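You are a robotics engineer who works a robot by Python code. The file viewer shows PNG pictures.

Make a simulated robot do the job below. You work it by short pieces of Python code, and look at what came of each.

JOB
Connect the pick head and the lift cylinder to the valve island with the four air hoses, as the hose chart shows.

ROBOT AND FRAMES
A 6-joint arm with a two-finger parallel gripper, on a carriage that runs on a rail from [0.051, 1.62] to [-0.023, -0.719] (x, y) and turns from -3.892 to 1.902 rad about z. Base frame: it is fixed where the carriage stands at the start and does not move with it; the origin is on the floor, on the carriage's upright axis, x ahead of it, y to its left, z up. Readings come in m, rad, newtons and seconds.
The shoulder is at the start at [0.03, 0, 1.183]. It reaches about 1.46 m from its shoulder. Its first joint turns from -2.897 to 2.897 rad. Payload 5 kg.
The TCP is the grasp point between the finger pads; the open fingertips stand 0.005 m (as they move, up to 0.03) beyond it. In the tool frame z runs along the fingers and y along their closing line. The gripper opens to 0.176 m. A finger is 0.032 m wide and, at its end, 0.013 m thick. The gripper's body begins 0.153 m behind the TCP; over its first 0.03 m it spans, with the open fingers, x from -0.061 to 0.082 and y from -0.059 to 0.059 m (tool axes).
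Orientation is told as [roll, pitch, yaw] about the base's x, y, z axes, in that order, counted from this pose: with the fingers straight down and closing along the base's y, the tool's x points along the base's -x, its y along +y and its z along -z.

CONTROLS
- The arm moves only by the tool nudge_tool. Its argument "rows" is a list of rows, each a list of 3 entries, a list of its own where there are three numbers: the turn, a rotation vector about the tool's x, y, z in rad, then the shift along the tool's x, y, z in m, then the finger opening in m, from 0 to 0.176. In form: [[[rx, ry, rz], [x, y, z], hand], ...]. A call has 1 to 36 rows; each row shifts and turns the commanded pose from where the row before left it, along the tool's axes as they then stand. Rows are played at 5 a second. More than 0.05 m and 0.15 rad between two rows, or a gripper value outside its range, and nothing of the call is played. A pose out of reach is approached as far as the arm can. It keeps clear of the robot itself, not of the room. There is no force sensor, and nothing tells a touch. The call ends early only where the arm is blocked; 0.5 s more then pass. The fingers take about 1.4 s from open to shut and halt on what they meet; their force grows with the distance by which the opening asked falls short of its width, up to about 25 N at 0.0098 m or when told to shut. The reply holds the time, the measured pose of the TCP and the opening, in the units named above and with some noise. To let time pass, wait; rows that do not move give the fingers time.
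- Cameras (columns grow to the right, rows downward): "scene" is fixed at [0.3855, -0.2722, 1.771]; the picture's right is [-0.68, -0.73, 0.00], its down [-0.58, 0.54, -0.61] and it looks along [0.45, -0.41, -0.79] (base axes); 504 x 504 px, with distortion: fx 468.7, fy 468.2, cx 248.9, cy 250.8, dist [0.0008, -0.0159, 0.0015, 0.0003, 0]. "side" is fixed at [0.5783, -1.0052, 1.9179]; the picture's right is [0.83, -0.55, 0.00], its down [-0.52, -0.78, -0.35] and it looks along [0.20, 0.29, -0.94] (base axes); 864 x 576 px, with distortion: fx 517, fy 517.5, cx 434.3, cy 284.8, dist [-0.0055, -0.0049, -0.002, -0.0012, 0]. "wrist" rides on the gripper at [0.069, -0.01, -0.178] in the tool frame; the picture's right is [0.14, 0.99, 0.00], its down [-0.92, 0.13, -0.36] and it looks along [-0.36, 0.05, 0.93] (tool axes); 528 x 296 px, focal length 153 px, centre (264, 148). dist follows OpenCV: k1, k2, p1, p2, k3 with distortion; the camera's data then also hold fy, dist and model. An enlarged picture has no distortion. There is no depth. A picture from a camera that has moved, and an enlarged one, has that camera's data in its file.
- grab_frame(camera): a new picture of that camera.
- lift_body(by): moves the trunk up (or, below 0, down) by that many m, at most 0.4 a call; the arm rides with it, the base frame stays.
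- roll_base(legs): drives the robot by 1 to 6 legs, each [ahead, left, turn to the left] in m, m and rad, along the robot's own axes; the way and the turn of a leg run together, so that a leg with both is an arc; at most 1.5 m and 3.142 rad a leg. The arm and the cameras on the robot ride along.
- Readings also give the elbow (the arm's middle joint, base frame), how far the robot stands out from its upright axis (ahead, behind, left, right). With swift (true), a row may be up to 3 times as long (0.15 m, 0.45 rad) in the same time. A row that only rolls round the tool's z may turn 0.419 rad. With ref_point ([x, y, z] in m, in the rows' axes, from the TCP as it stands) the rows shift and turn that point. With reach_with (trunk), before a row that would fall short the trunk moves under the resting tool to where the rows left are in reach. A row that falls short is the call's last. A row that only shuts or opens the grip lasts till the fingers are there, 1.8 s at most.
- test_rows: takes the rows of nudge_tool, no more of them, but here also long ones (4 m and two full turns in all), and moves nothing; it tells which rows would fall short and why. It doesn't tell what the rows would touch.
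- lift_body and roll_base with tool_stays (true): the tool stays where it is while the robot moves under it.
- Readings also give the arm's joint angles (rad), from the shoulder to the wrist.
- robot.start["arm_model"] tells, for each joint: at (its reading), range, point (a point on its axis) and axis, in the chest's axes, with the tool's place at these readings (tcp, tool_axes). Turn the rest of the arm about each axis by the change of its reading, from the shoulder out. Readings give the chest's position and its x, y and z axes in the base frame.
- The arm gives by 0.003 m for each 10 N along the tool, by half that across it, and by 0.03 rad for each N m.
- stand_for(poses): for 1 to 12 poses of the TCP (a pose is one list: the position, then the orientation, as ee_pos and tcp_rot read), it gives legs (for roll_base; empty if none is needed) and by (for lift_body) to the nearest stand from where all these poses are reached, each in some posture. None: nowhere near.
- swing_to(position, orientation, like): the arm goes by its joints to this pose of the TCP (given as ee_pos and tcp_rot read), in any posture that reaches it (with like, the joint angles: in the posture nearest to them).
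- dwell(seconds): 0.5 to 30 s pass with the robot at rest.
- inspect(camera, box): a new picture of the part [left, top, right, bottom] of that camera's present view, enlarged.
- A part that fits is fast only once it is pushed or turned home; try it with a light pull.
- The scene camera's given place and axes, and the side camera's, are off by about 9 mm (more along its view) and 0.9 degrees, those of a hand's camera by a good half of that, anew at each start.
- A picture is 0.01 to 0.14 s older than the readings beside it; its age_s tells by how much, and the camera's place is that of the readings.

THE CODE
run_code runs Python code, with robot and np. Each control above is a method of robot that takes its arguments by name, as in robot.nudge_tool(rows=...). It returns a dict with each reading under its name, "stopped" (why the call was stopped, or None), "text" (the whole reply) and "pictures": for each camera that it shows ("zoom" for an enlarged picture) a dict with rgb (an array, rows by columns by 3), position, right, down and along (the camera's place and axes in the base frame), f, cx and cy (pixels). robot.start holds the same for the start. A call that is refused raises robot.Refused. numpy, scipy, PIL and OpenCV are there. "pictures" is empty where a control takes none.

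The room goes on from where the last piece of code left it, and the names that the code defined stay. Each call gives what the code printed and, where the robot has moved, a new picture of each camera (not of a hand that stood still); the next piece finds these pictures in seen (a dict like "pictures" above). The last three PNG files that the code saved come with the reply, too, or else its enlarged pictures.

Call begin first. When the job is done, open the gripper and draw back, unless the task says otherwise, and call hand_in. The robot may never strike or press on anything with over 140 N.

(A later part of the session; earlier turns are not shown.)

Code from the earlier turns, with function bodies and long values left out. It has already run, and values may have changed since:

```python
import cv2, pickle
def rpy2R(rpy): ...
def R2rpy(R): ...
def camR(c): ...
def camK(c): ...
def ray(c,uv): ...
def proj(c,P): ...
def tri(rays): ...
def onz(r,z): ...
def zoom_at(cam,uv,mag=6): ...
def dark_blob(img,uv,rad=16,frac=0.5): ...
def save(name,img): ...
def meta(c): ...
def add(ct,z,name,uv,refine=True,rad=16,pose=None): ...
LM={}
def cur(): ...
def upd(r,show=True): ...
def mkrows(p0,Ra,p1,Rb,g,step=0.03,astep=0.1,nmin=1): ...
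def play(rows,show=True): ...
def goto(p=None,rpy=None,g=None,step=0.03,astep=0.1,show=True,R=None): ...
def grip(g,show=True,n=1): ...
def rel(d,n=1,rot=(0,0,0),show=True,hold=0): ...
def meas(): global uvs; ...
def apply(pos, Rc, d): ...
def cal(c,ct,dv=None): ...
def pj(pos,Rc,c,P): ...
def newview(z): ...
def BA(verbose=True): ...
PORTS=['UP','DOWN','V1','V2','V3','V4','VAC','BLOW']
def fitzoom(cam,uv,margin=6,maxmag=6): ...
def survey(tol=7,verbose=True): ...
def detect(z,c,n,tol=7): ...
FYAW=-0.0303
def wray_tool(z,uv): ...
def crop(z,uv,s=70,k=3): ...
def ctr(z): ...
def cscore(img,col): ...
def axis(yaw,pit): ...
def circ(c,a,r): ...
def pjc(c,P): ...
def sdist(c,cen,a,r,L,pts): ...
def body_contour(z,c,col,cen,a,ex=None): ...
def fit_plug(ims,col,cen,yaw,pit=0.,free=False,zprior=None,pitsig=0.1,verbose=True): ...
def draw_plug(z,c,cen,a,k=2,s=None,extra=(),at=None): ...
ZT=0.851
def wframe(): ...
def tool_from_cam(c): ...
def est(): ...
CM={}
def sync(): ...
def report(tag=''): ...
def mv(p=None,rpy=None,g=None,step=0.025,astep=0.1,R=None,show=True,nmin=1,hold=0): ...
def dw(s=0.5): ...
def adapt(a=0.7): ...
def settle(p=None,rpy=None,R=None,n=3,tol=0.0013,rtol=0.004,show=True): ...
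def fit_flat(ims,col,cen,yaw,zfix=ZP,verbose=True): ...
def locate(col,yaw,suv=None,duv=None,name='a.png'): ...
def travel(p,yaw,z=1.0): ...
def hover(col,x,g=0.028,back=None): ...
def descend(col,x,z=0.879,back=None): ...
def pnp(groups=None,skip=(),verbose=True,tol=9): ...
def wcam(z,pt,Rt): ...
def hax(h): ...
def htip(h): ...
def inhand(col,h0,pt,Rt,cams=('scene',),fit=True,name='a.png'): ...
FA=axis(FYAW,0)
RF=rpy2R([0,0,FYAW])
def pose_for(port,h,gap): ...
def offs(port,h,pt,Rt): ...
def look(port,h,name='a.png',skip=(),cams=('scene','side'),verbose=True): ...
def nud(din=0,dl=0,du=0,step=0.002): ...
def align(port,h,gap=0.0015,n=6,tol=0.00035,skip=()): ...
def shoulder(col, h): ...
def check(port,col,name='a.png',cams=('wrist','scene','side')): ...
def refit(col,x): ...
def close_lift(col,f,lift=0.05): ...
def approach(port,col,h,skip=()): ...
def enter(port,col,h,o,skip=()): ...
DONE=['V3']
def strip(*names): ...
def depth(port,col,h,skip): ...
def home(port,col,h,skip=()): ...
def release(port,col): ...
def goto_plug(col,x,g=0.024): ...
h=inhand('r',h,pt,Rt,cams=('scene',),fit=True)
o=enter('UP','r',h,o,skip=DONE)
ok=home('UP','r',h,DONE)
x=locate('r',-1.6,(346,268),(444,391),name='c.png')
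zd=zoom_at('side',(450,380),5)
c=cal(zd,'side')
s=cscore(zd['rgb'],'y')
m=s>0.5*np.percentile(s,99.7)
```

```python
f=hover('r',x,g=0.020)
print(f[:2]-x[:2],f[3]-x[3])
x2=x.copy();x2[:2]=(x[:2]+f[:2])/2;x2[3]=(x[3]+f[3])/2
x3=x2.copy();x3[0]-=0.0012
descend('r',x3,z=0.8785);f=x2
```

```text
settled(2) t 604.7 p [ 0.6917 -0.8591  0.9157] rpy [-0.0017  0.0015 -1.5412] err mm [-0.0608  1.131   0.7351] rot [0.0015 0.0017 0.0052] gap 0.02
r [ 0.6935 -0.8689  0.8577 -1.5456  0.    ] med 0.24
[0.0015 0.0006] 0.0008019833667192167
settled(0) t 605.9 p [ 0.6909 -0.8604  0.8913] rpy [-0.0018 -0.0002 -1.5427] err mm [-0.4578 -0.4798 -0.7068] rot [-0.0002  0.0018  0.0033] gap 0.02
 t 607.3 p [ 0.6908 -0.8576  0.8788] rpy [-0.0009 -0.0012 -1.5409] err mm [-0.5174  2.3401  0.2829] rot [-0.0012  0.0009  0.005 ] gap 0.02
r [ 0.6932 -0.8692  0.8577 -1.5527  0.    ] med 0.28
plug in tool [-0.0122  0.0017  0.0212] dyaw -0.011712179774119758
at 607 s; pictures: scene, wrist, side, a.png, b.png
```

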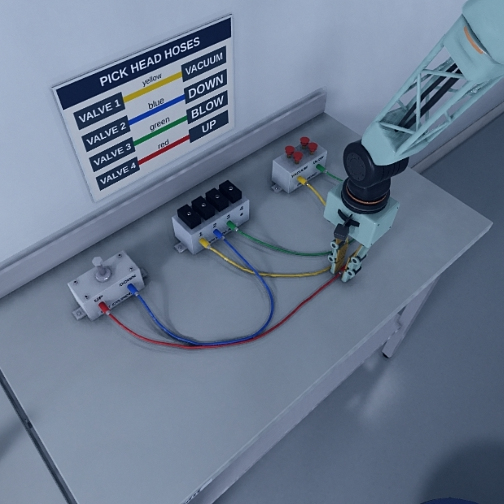

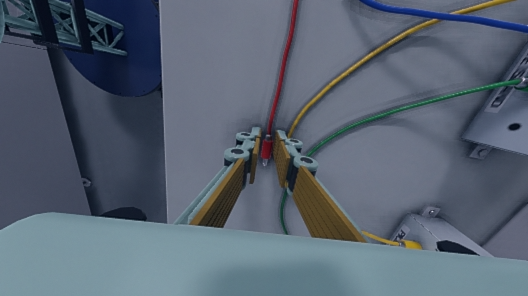

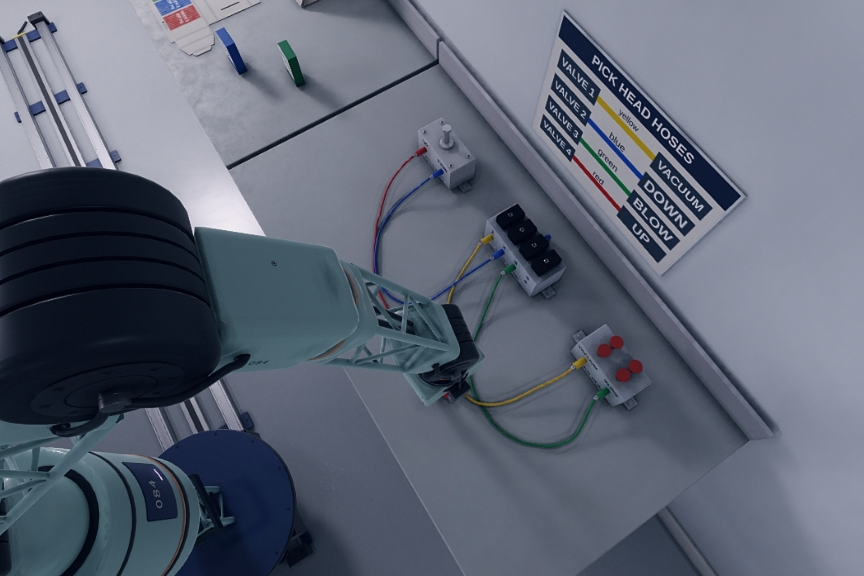

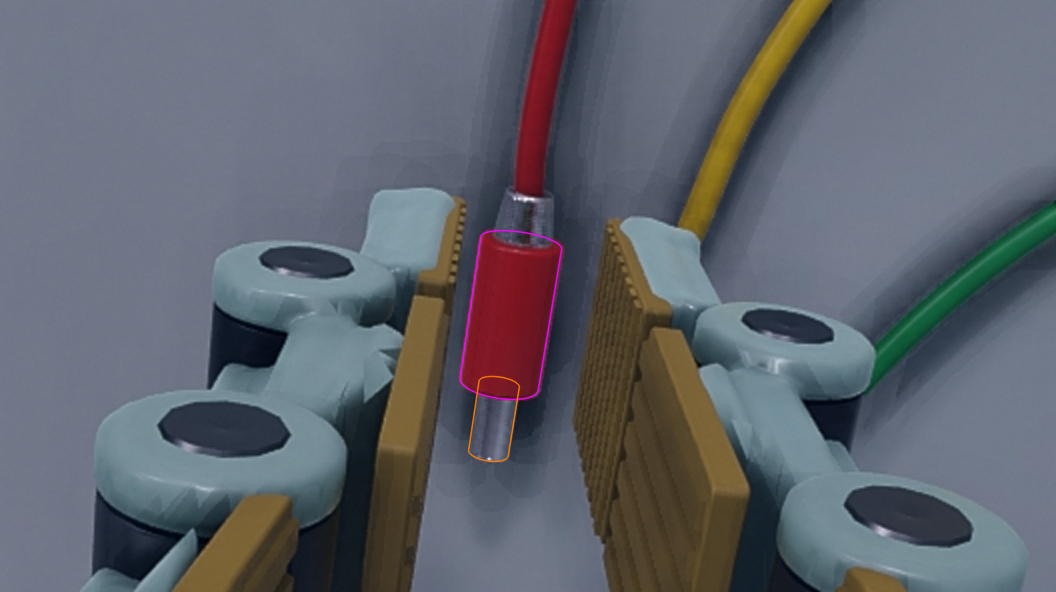

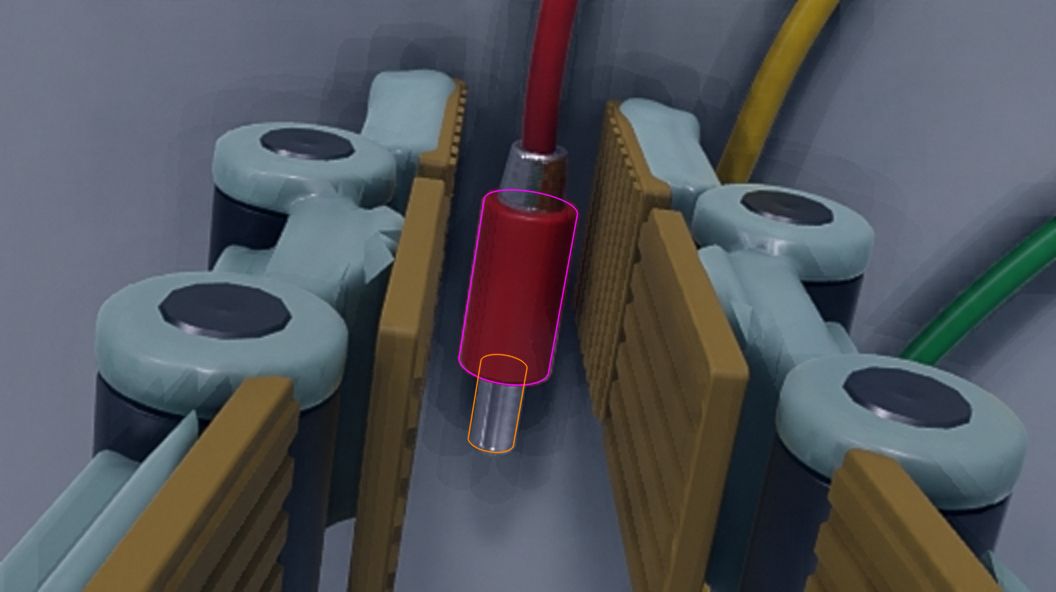

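```python
mv(CM['p']+axis(f[3],0)*0.003,step=0.002,show=False);dw()
h=close_lift('r',f,0.05)
mv([0.74,-0.86,0.935],[0,0,-1.03],step=0.008,astep=0.05);dw()
pt,Rt=pnp(skip=DONE);h2=inhand('r',h,pt,Rt,cams=('scene',),fit=False)
```

```text
t 609.6 pos [0.6901, -0.8625, 0.878] rot [-0.001, 0.001, -1.541] gap 0.0135  
pnp [] res [] tool [ 0.6904 -0.8618  0.8783] [-0.0031 -0.0017 -1.5413]
h0 [-0.0075  0.0005  0.0203  0.      0.    ]
inhand [-0.0084  0.0005  0.0202  0.      0.    ] tip [-0.034   0.0005  0.0202]
 t 615.0 p [ 0.7398 -0.8583  0.9354] rpy [ 0.0008 -0.0015 -1.0276] err mm [-0.1715  1.693   0.3511] rot [-0.0009 -0.0014  0.0024] gap 0.0135
pnp ['V4', 's2', 's3', 's4'] res [0.1 0.1 0.1 0.3] tool [ 0.7385 -0.8578  0.936 ] [ 0.0047 -0.0015 -1.0288]
inhand [-0.0084  0.0005  0.0202  0.      0.    ] tip [-0.034   0.0005  0.0202]
at 615 s; pictures: scene, wrist, side, c.png, a.png
```

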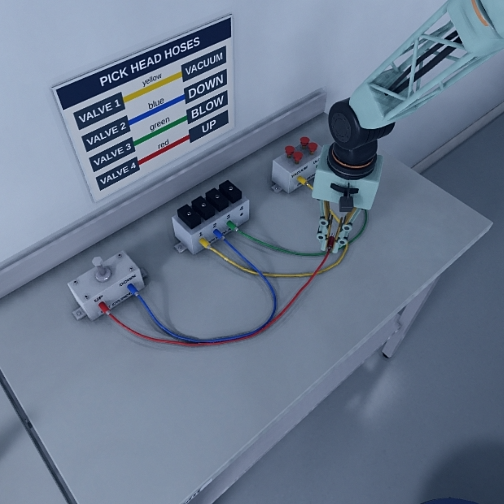

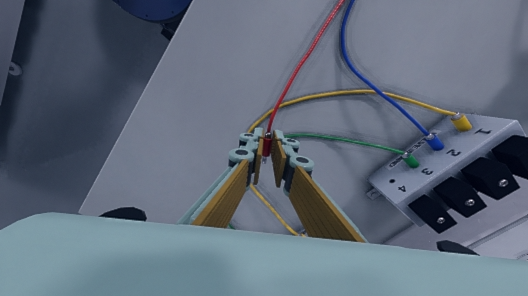

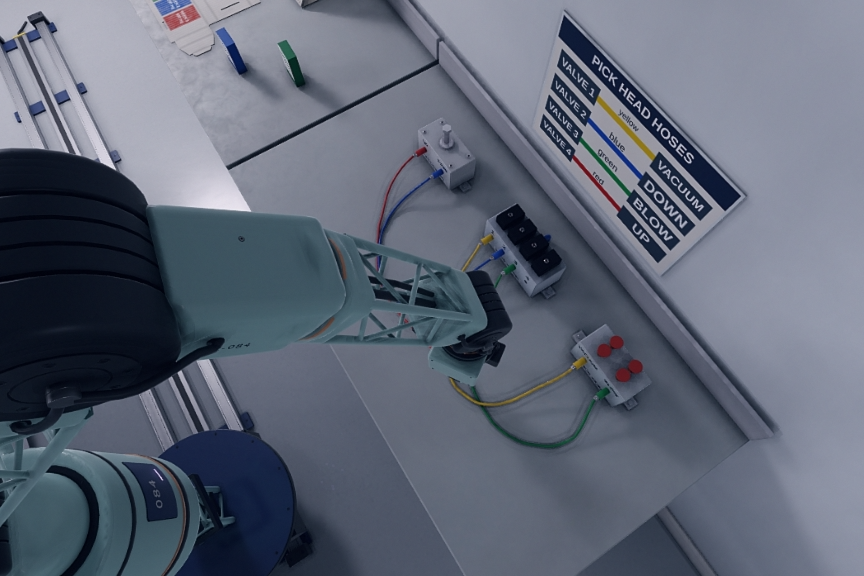

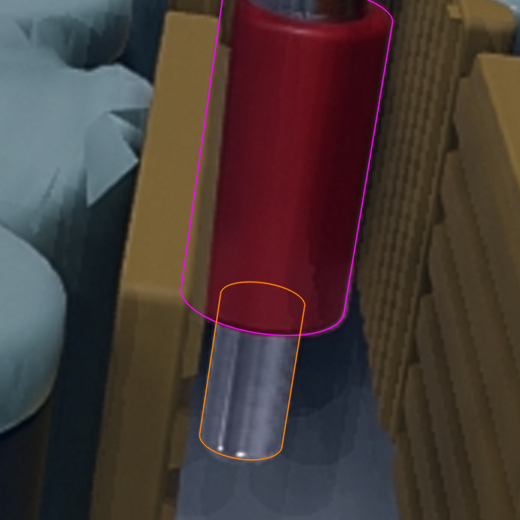

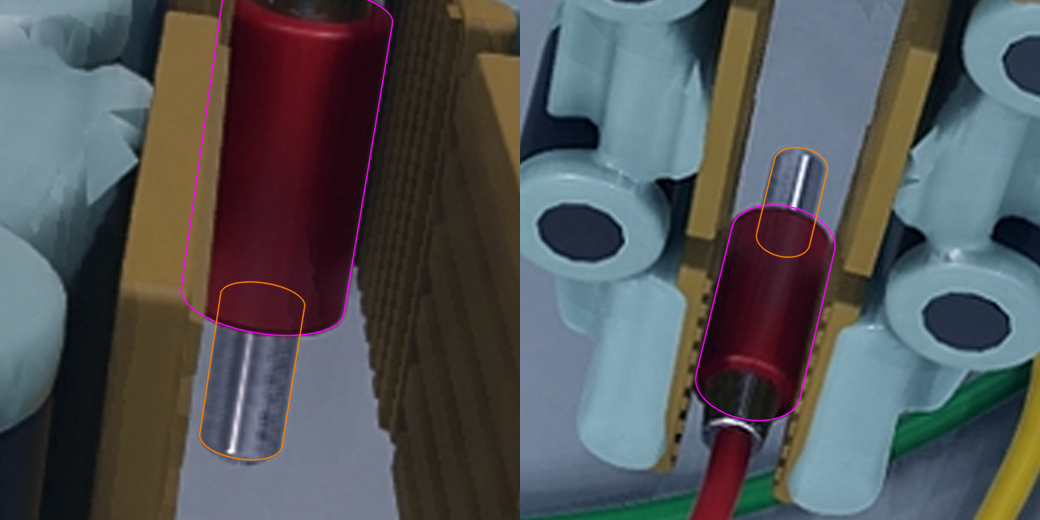

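```python
h=np.array([-0.0086,0.0005,0.0205,0,0])
mv([0.83,-0.82,0.94],[0,0,-0.5],step=0.008,astep=0.05,show=False)
mv(pose_for('V4',h,0.03)+[0,0,0.02],R=RF,step=0.008,astep=0.05);dw();adapt(0.9)
o=approach('V4','r',h,skip=DONE)
o=enter('V4','r',h,o,skip=DONE)
strip('a.png','b.png','c.png')
```

```text
t 621.2 p [ 0.9    -0.7796  0.9321] rpy [-0.001  -0.0063 -0.0277] err mm [0.4162 1.5661 1.2044] rot [-0.0012 -0.0063  0.0026] gap 0.0135
settled(1) t 625.0 p [ 0.9166 -0.782   0.9106] rpy [-0.0024 -0.0004 -0.0286] err mm [-0.8981 -0.2275 -0.3062] rot [-0.0024 -0.0004  0.0017] gap 0.0135
pnp ['cBR', 's3', 's4'] res [0.1 0.1 0.2] tool [ 0.9168 -0.7811  0.9109] [-0.0019 -0.0006 -0.0286]
tip rel. port mm (in,left,up) [-12.7844   0.6685   0.0151] rot [-0.0019 -0.0006  0.0017] cmd [-12.   0.   0.] gap 0.0135
slip 5e-05
tip rel. port mm (in,left,up) [-3.0942  0.7779  1.2494] rot [-0.0023 -0.0018  0.0015] cmd [-3.2156 -0.5348 -0.0121] gap 0.0135
tip rel. port mm (in,left,up) [-1.988   0.1507 -0.4967] rot [-0.002  -0.004   0.0026] cmd [-1.9403 -1.1183 -0.9492] gap 0.0135
tip rel. port mm (in,left,up) [-1.4096  0.8563 -0.4571] rot [-0.0022 -0.0033  0.0024] cmd [-1.5499 -1.2313 -0.5767] gap 0.0135
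tip rel. port mm (in,left,up) [-0.8137  0.1575  0.5566] rot [-0.0021 -0.0029  0.0019] cmd [-1.6222 -1.8735 -0.2339] gap 0.0135
tip rel. port mm (in,left,up) [-2.4132  0.5587 -0.6502] rot [0.0055 0.0026 0.0011] cmd [-2.1712 -1.9916 -0.6513] gap 0.0135
tip rel. port mm (in,left,up) [-1.398  -0.2674 -0.9035] rot [0.004  0.0008 0.0023] cmd [-1.4407 -2.4107 -0.1636] gap 0.0135
tip rel. port mm (in,left,up) [-1.6308 -0.2806  0.283 ] rot [0.003  0.0009 0.001 ] cmd [-1.5223 -2.2101  0.514 ] gap 0.0135
tip rel. port mm (in,left,up) [ 0.2583 -0.736   0.0487] rot [0.0057 0.005  0.0035] cmd [ 1.1085 -2.2101  0.514 ] gap 0.0135
tip rel. port mm (in,left,up) [ 3.1563 -0.105   0.4371] rot [0.0071 0.004  0.0065] cmd [ 4.1085 -2.2101  0.514 ] gap 0.0135
slip 5e-05
at 635 s; pictures: scene, wrist, side, strip.png
```

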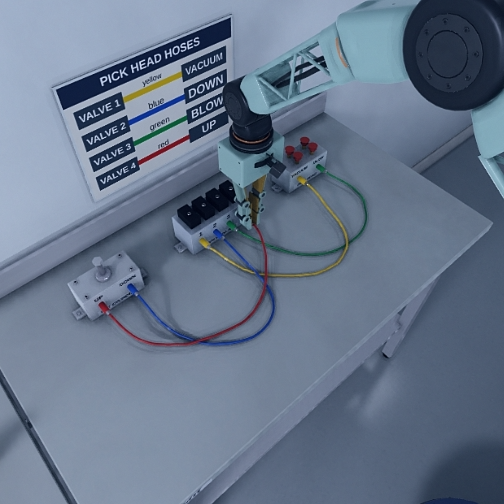

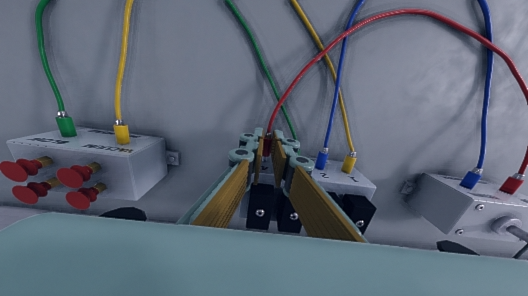

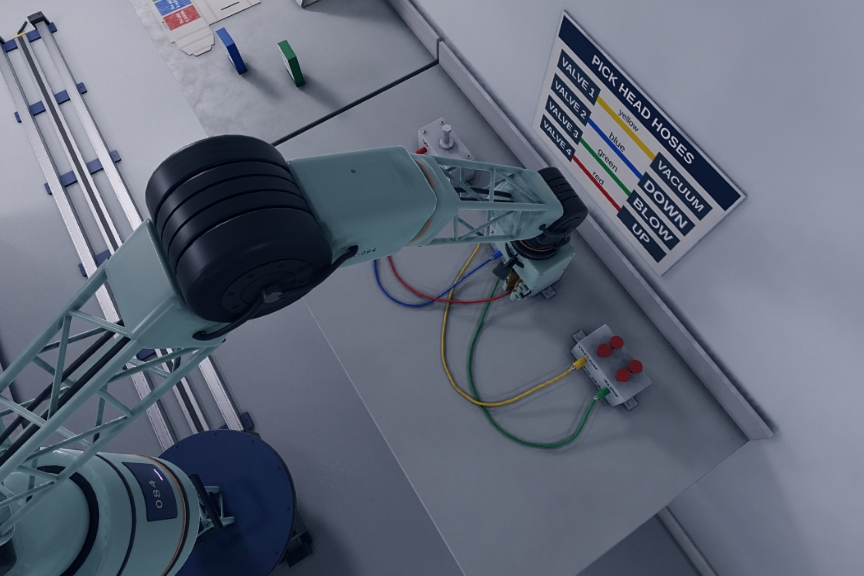

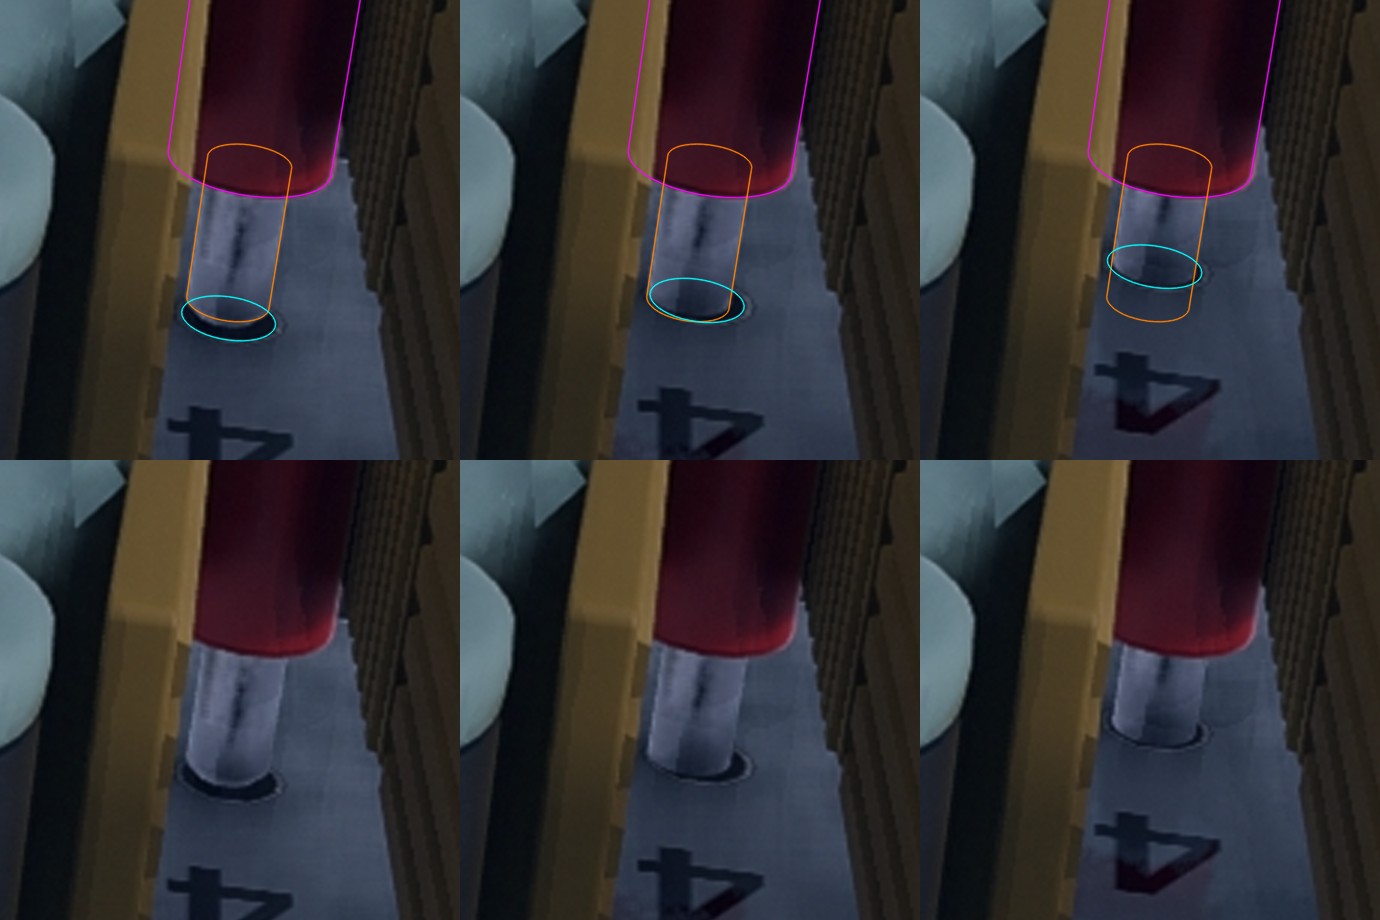

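```python
nud(0,0.0005,0)
ok=home('V4','r',h,DONE);print(ok)
if ok: release('V4','r')
```

```text
tip rel. port mm (in,left,up) [ 3.1529 -0.1149  0.4069] rot [0.0073 0.0041 0.0066] cmd [ 4.1085 -1.7101  0.514 ] gap 0.0135
    depth 3.25 slip -0.10 lag 0.96
tip rel. port mm (in,left,up) [ 7.4326 -0.0526  0.5721] rot [0.0055 0.0121 0.0034] cmd [10.1085 -1.7101  0.514 ] gap 0.0135
    depth 7.53 slip -0.10 lag 2.68
tip rel. port mm (in,left,up) [8.8426 0.0711 0.3032] rot [0.0059 0.0122 0.0038] cmd [12.6085 -1.7101  0.514 ] gap 0.0135
    depth 8.94 slip -0.10 lag 3.77
tip rel. port mm (in,left,up) [11.7994 -0.0874  0.7339] rot [0.0043 0.0104 0.0019] cmd [15.1085 -1.7101  0.514 ] gap 0.0135
    depth 11.80 slip 0.00 lag 3.31
tip rel. port mm (in,left,up) [12.6063 -0.1007  0.7551] rot [ 0.0039  0.0166 -0.0002] cmd [17.6085 -1.7101  0.514 ] gap 0.0135
    depth 12.61 slip 0.00 lag 5.00
tip rel. port mm (in,left,up) [12.6067 -0.1258  0.7582] rot [0.0042 0.0181 0.0002] cmd [19.4085 -1.7101  0.514 ] gap 0.0135
    depth 12.61 slip 0.00 lag 6.80
tip rel. port mm (in,left,up) [13.0134 -0.0708  0.3944] rot [-0.0002  0.0191  0.0007] cmd [21.2085 -1.7101  0.514 ] gap 0.0135
    depth 12.91 slip 0.10 lag 8.20
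tip rel. port mm (in,left,up) [12.9398 -0.0914  0.6556] rot [-0.0024 -0.0032  0.0007] cmd [10.969  -1.7101  0.514 ] gap 0.0135
    depth 12.84 slip 0.10 lag -1.97
pull test held
tip rel. port mm (in,left,up) [13.4339  1.9763  1.6444] rot [-0.0001  0.0121  0.0003] cmd [17.469  -1.7101  0.514 ] gap 0.0135
    depth 13.33 slip 0.10 lag 4.04
tip rel. port mm (in,left,up) [13.212   0.0354  0.2243] rot [0.0025 0.0051 0.0045] cmd [14.3895 -1.7101  0.514 ] gap 0.0135
    depth 13.11 slip 0.10 lag 1.18
True
t 648.3 pos [0.9424, -0.7845, 0.9116] rot [0.001, 0.005, -0.027] gap 0.0214
at 654 s; pictures: scene, wrist, side, a.png
```

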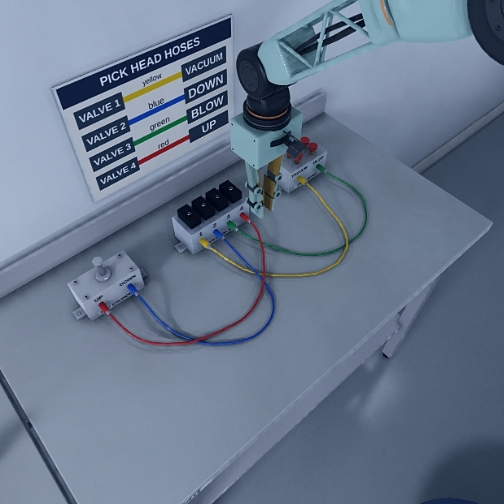

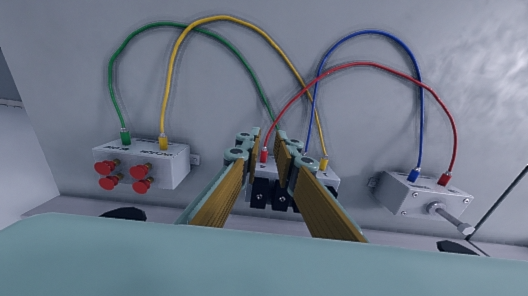

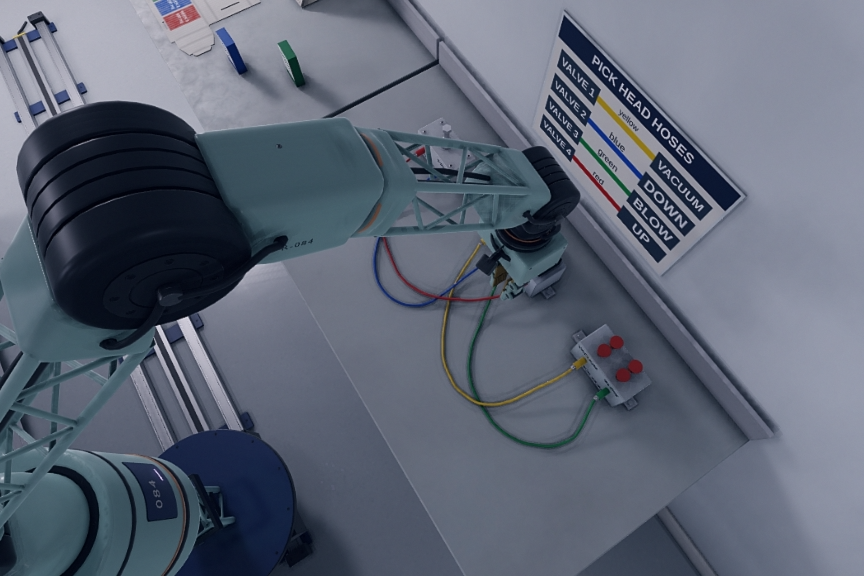

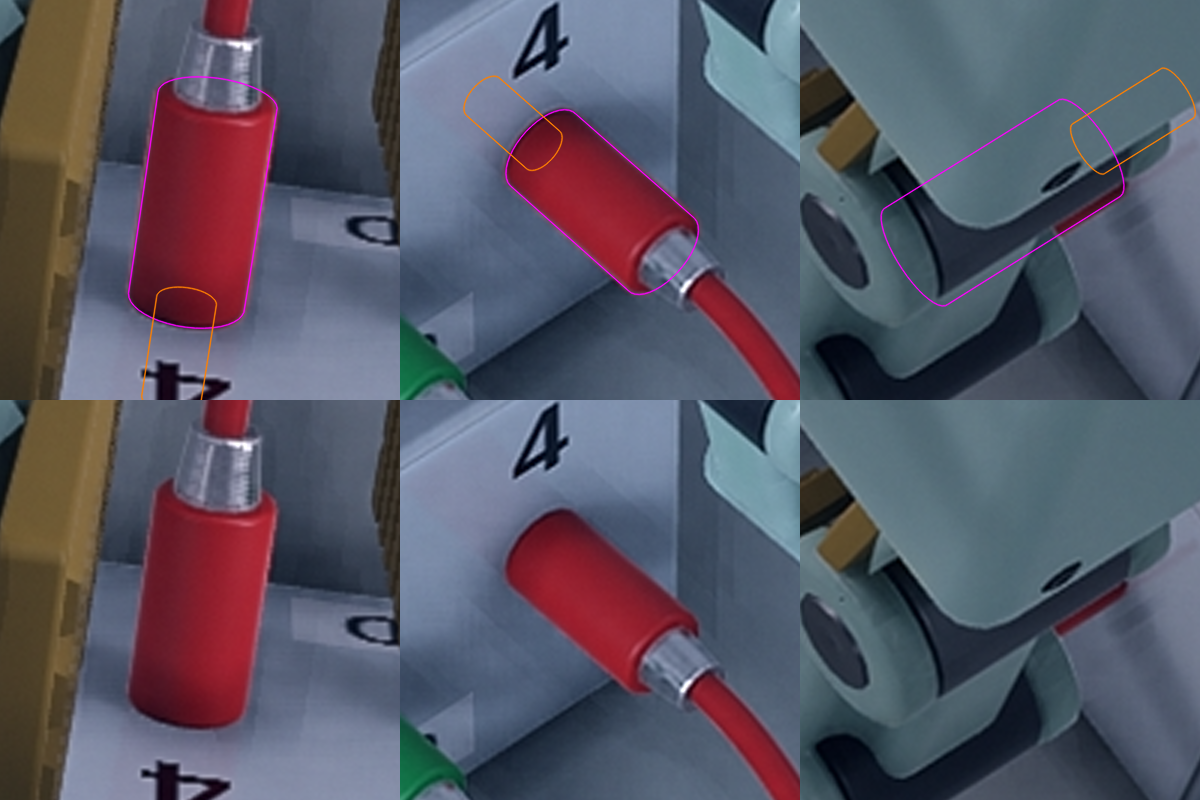

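```python
PC={'UP':'r','DOWN':'b','V1':'y','V2':'b','V3':'g','V4':'r','VAC':'y','BLOW':'g'}
tiles=[]
mv([0.90,-0.80,1.05],[0,0,-0.8],step=0.025,show=False)
for ports,y in [(['VAC','BLOW'],-1.10),(['V1','V2','V3','V4'],-0.83),(['UP','DOWN'],-0.52)]:
    xf=np.mean([LM[k][0] for k in ports])
    mv([xf+0.006,y,1.04],[0,0,-1.57+FYAW],step=0.025,show=False);dw();adapt(0.8)
    pt,Rt=pnp(skip=PORTS,verbose=False)
    for k in ports:
        c0=wcam(wframe(),pt,Rt);P=LM[k]-FA*0.008
        z=zoom_at('wrist',proj(c0,P)[0],6);c=wcam(z,pt,Rt)
        im=draw_plug(z,c,None,None,3,170,at=P).copy();cv2.putText(im,k,(8,26),0,0.9,(255,255,255),2);tiles.append(im)
save('a.png',np.vstack([np.hstack(tiles[:4]),np.hstack(tiles[4:])]))
```

```text
at 666 s; pictures: scene, wrist, side, a.png
```

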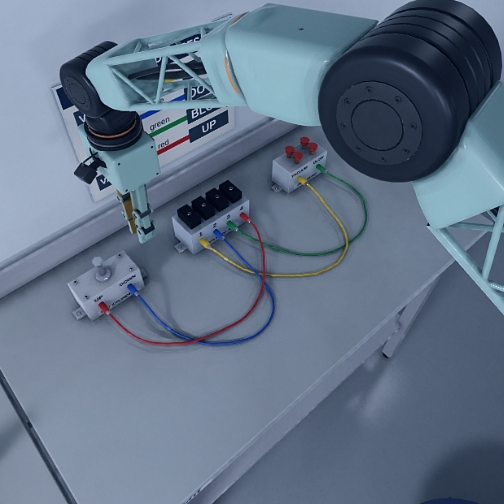

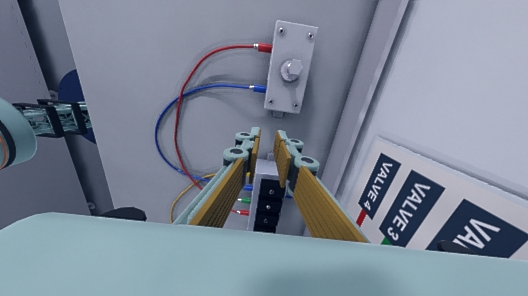

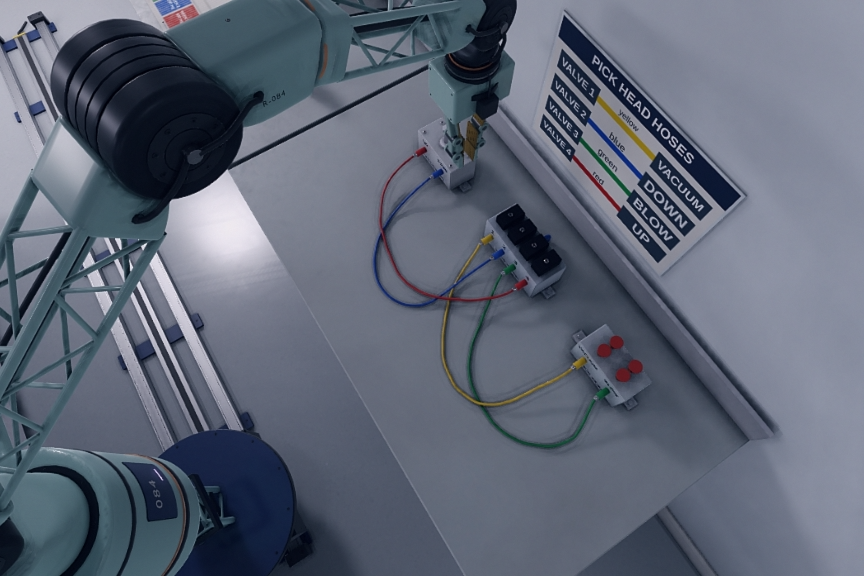

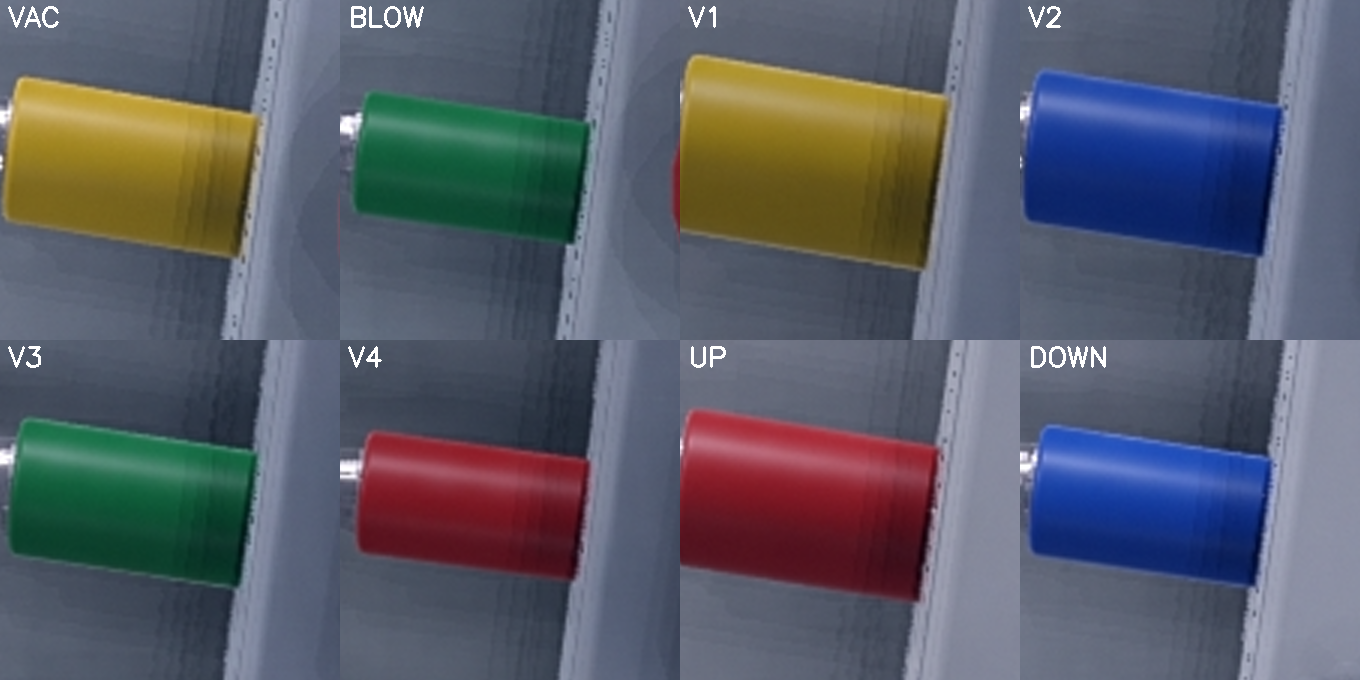

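```python
mv([0.82,-0.56,1.10],[0,0,-1.0],step=0.025,show=False)
mv([0.55,-0.66,1.19],[0,0,0],step=0.03,show=False)
grip(0.176,n=2);dw(3)
z1=robot.inspect(camera='side',box=[330,110,870-6,466])
z2=robot.inspect(camera='scene',box=[50,20,330,300])
```

```text
t 672.2 pos [0.5483, -0.6614, 1.1894] rot [0.002, -0.003, 0.003] gap 0.1756
at 675 s; pictures: scene, wrist, side, 2024_zoom.png, 2025_zoom.png
```

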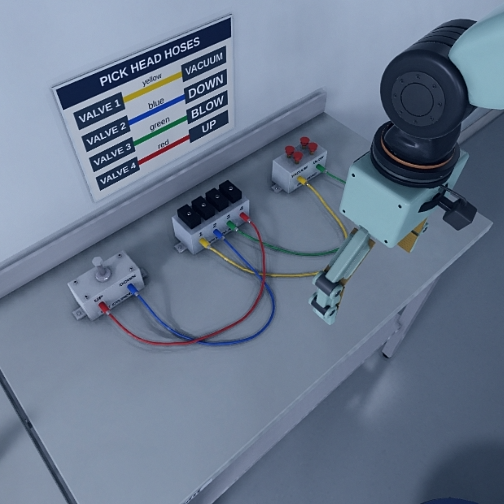

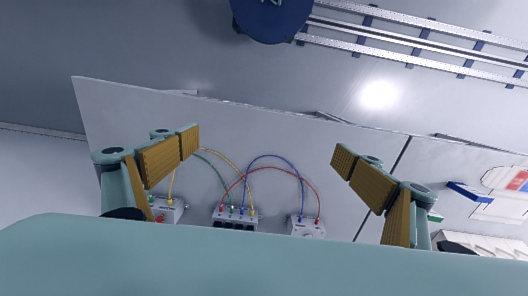

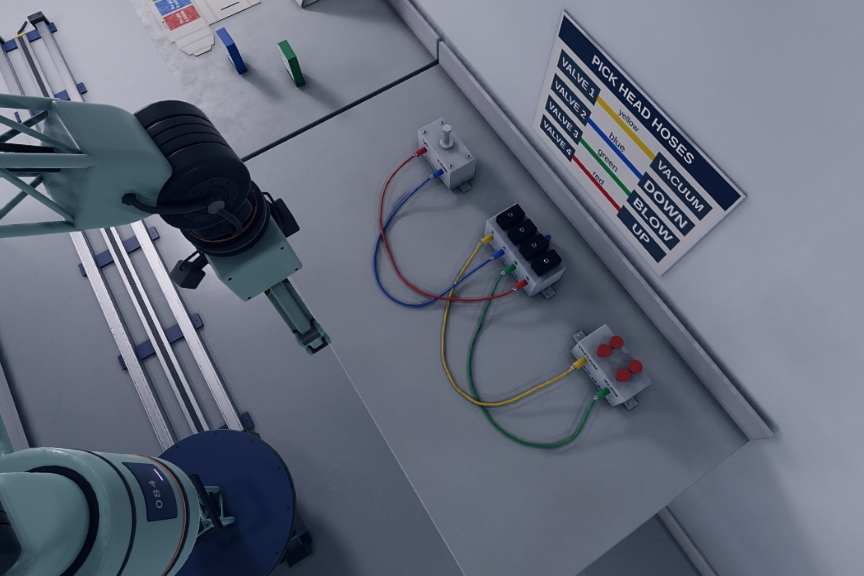

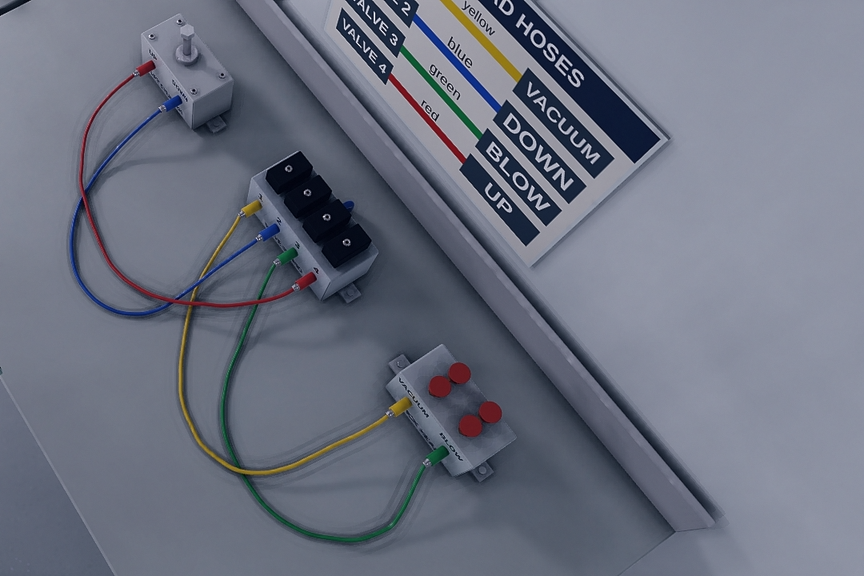

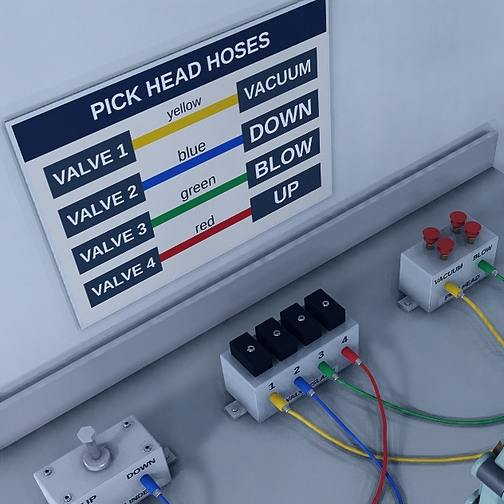

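Request:
hand_in()

```text
Handed in.
```

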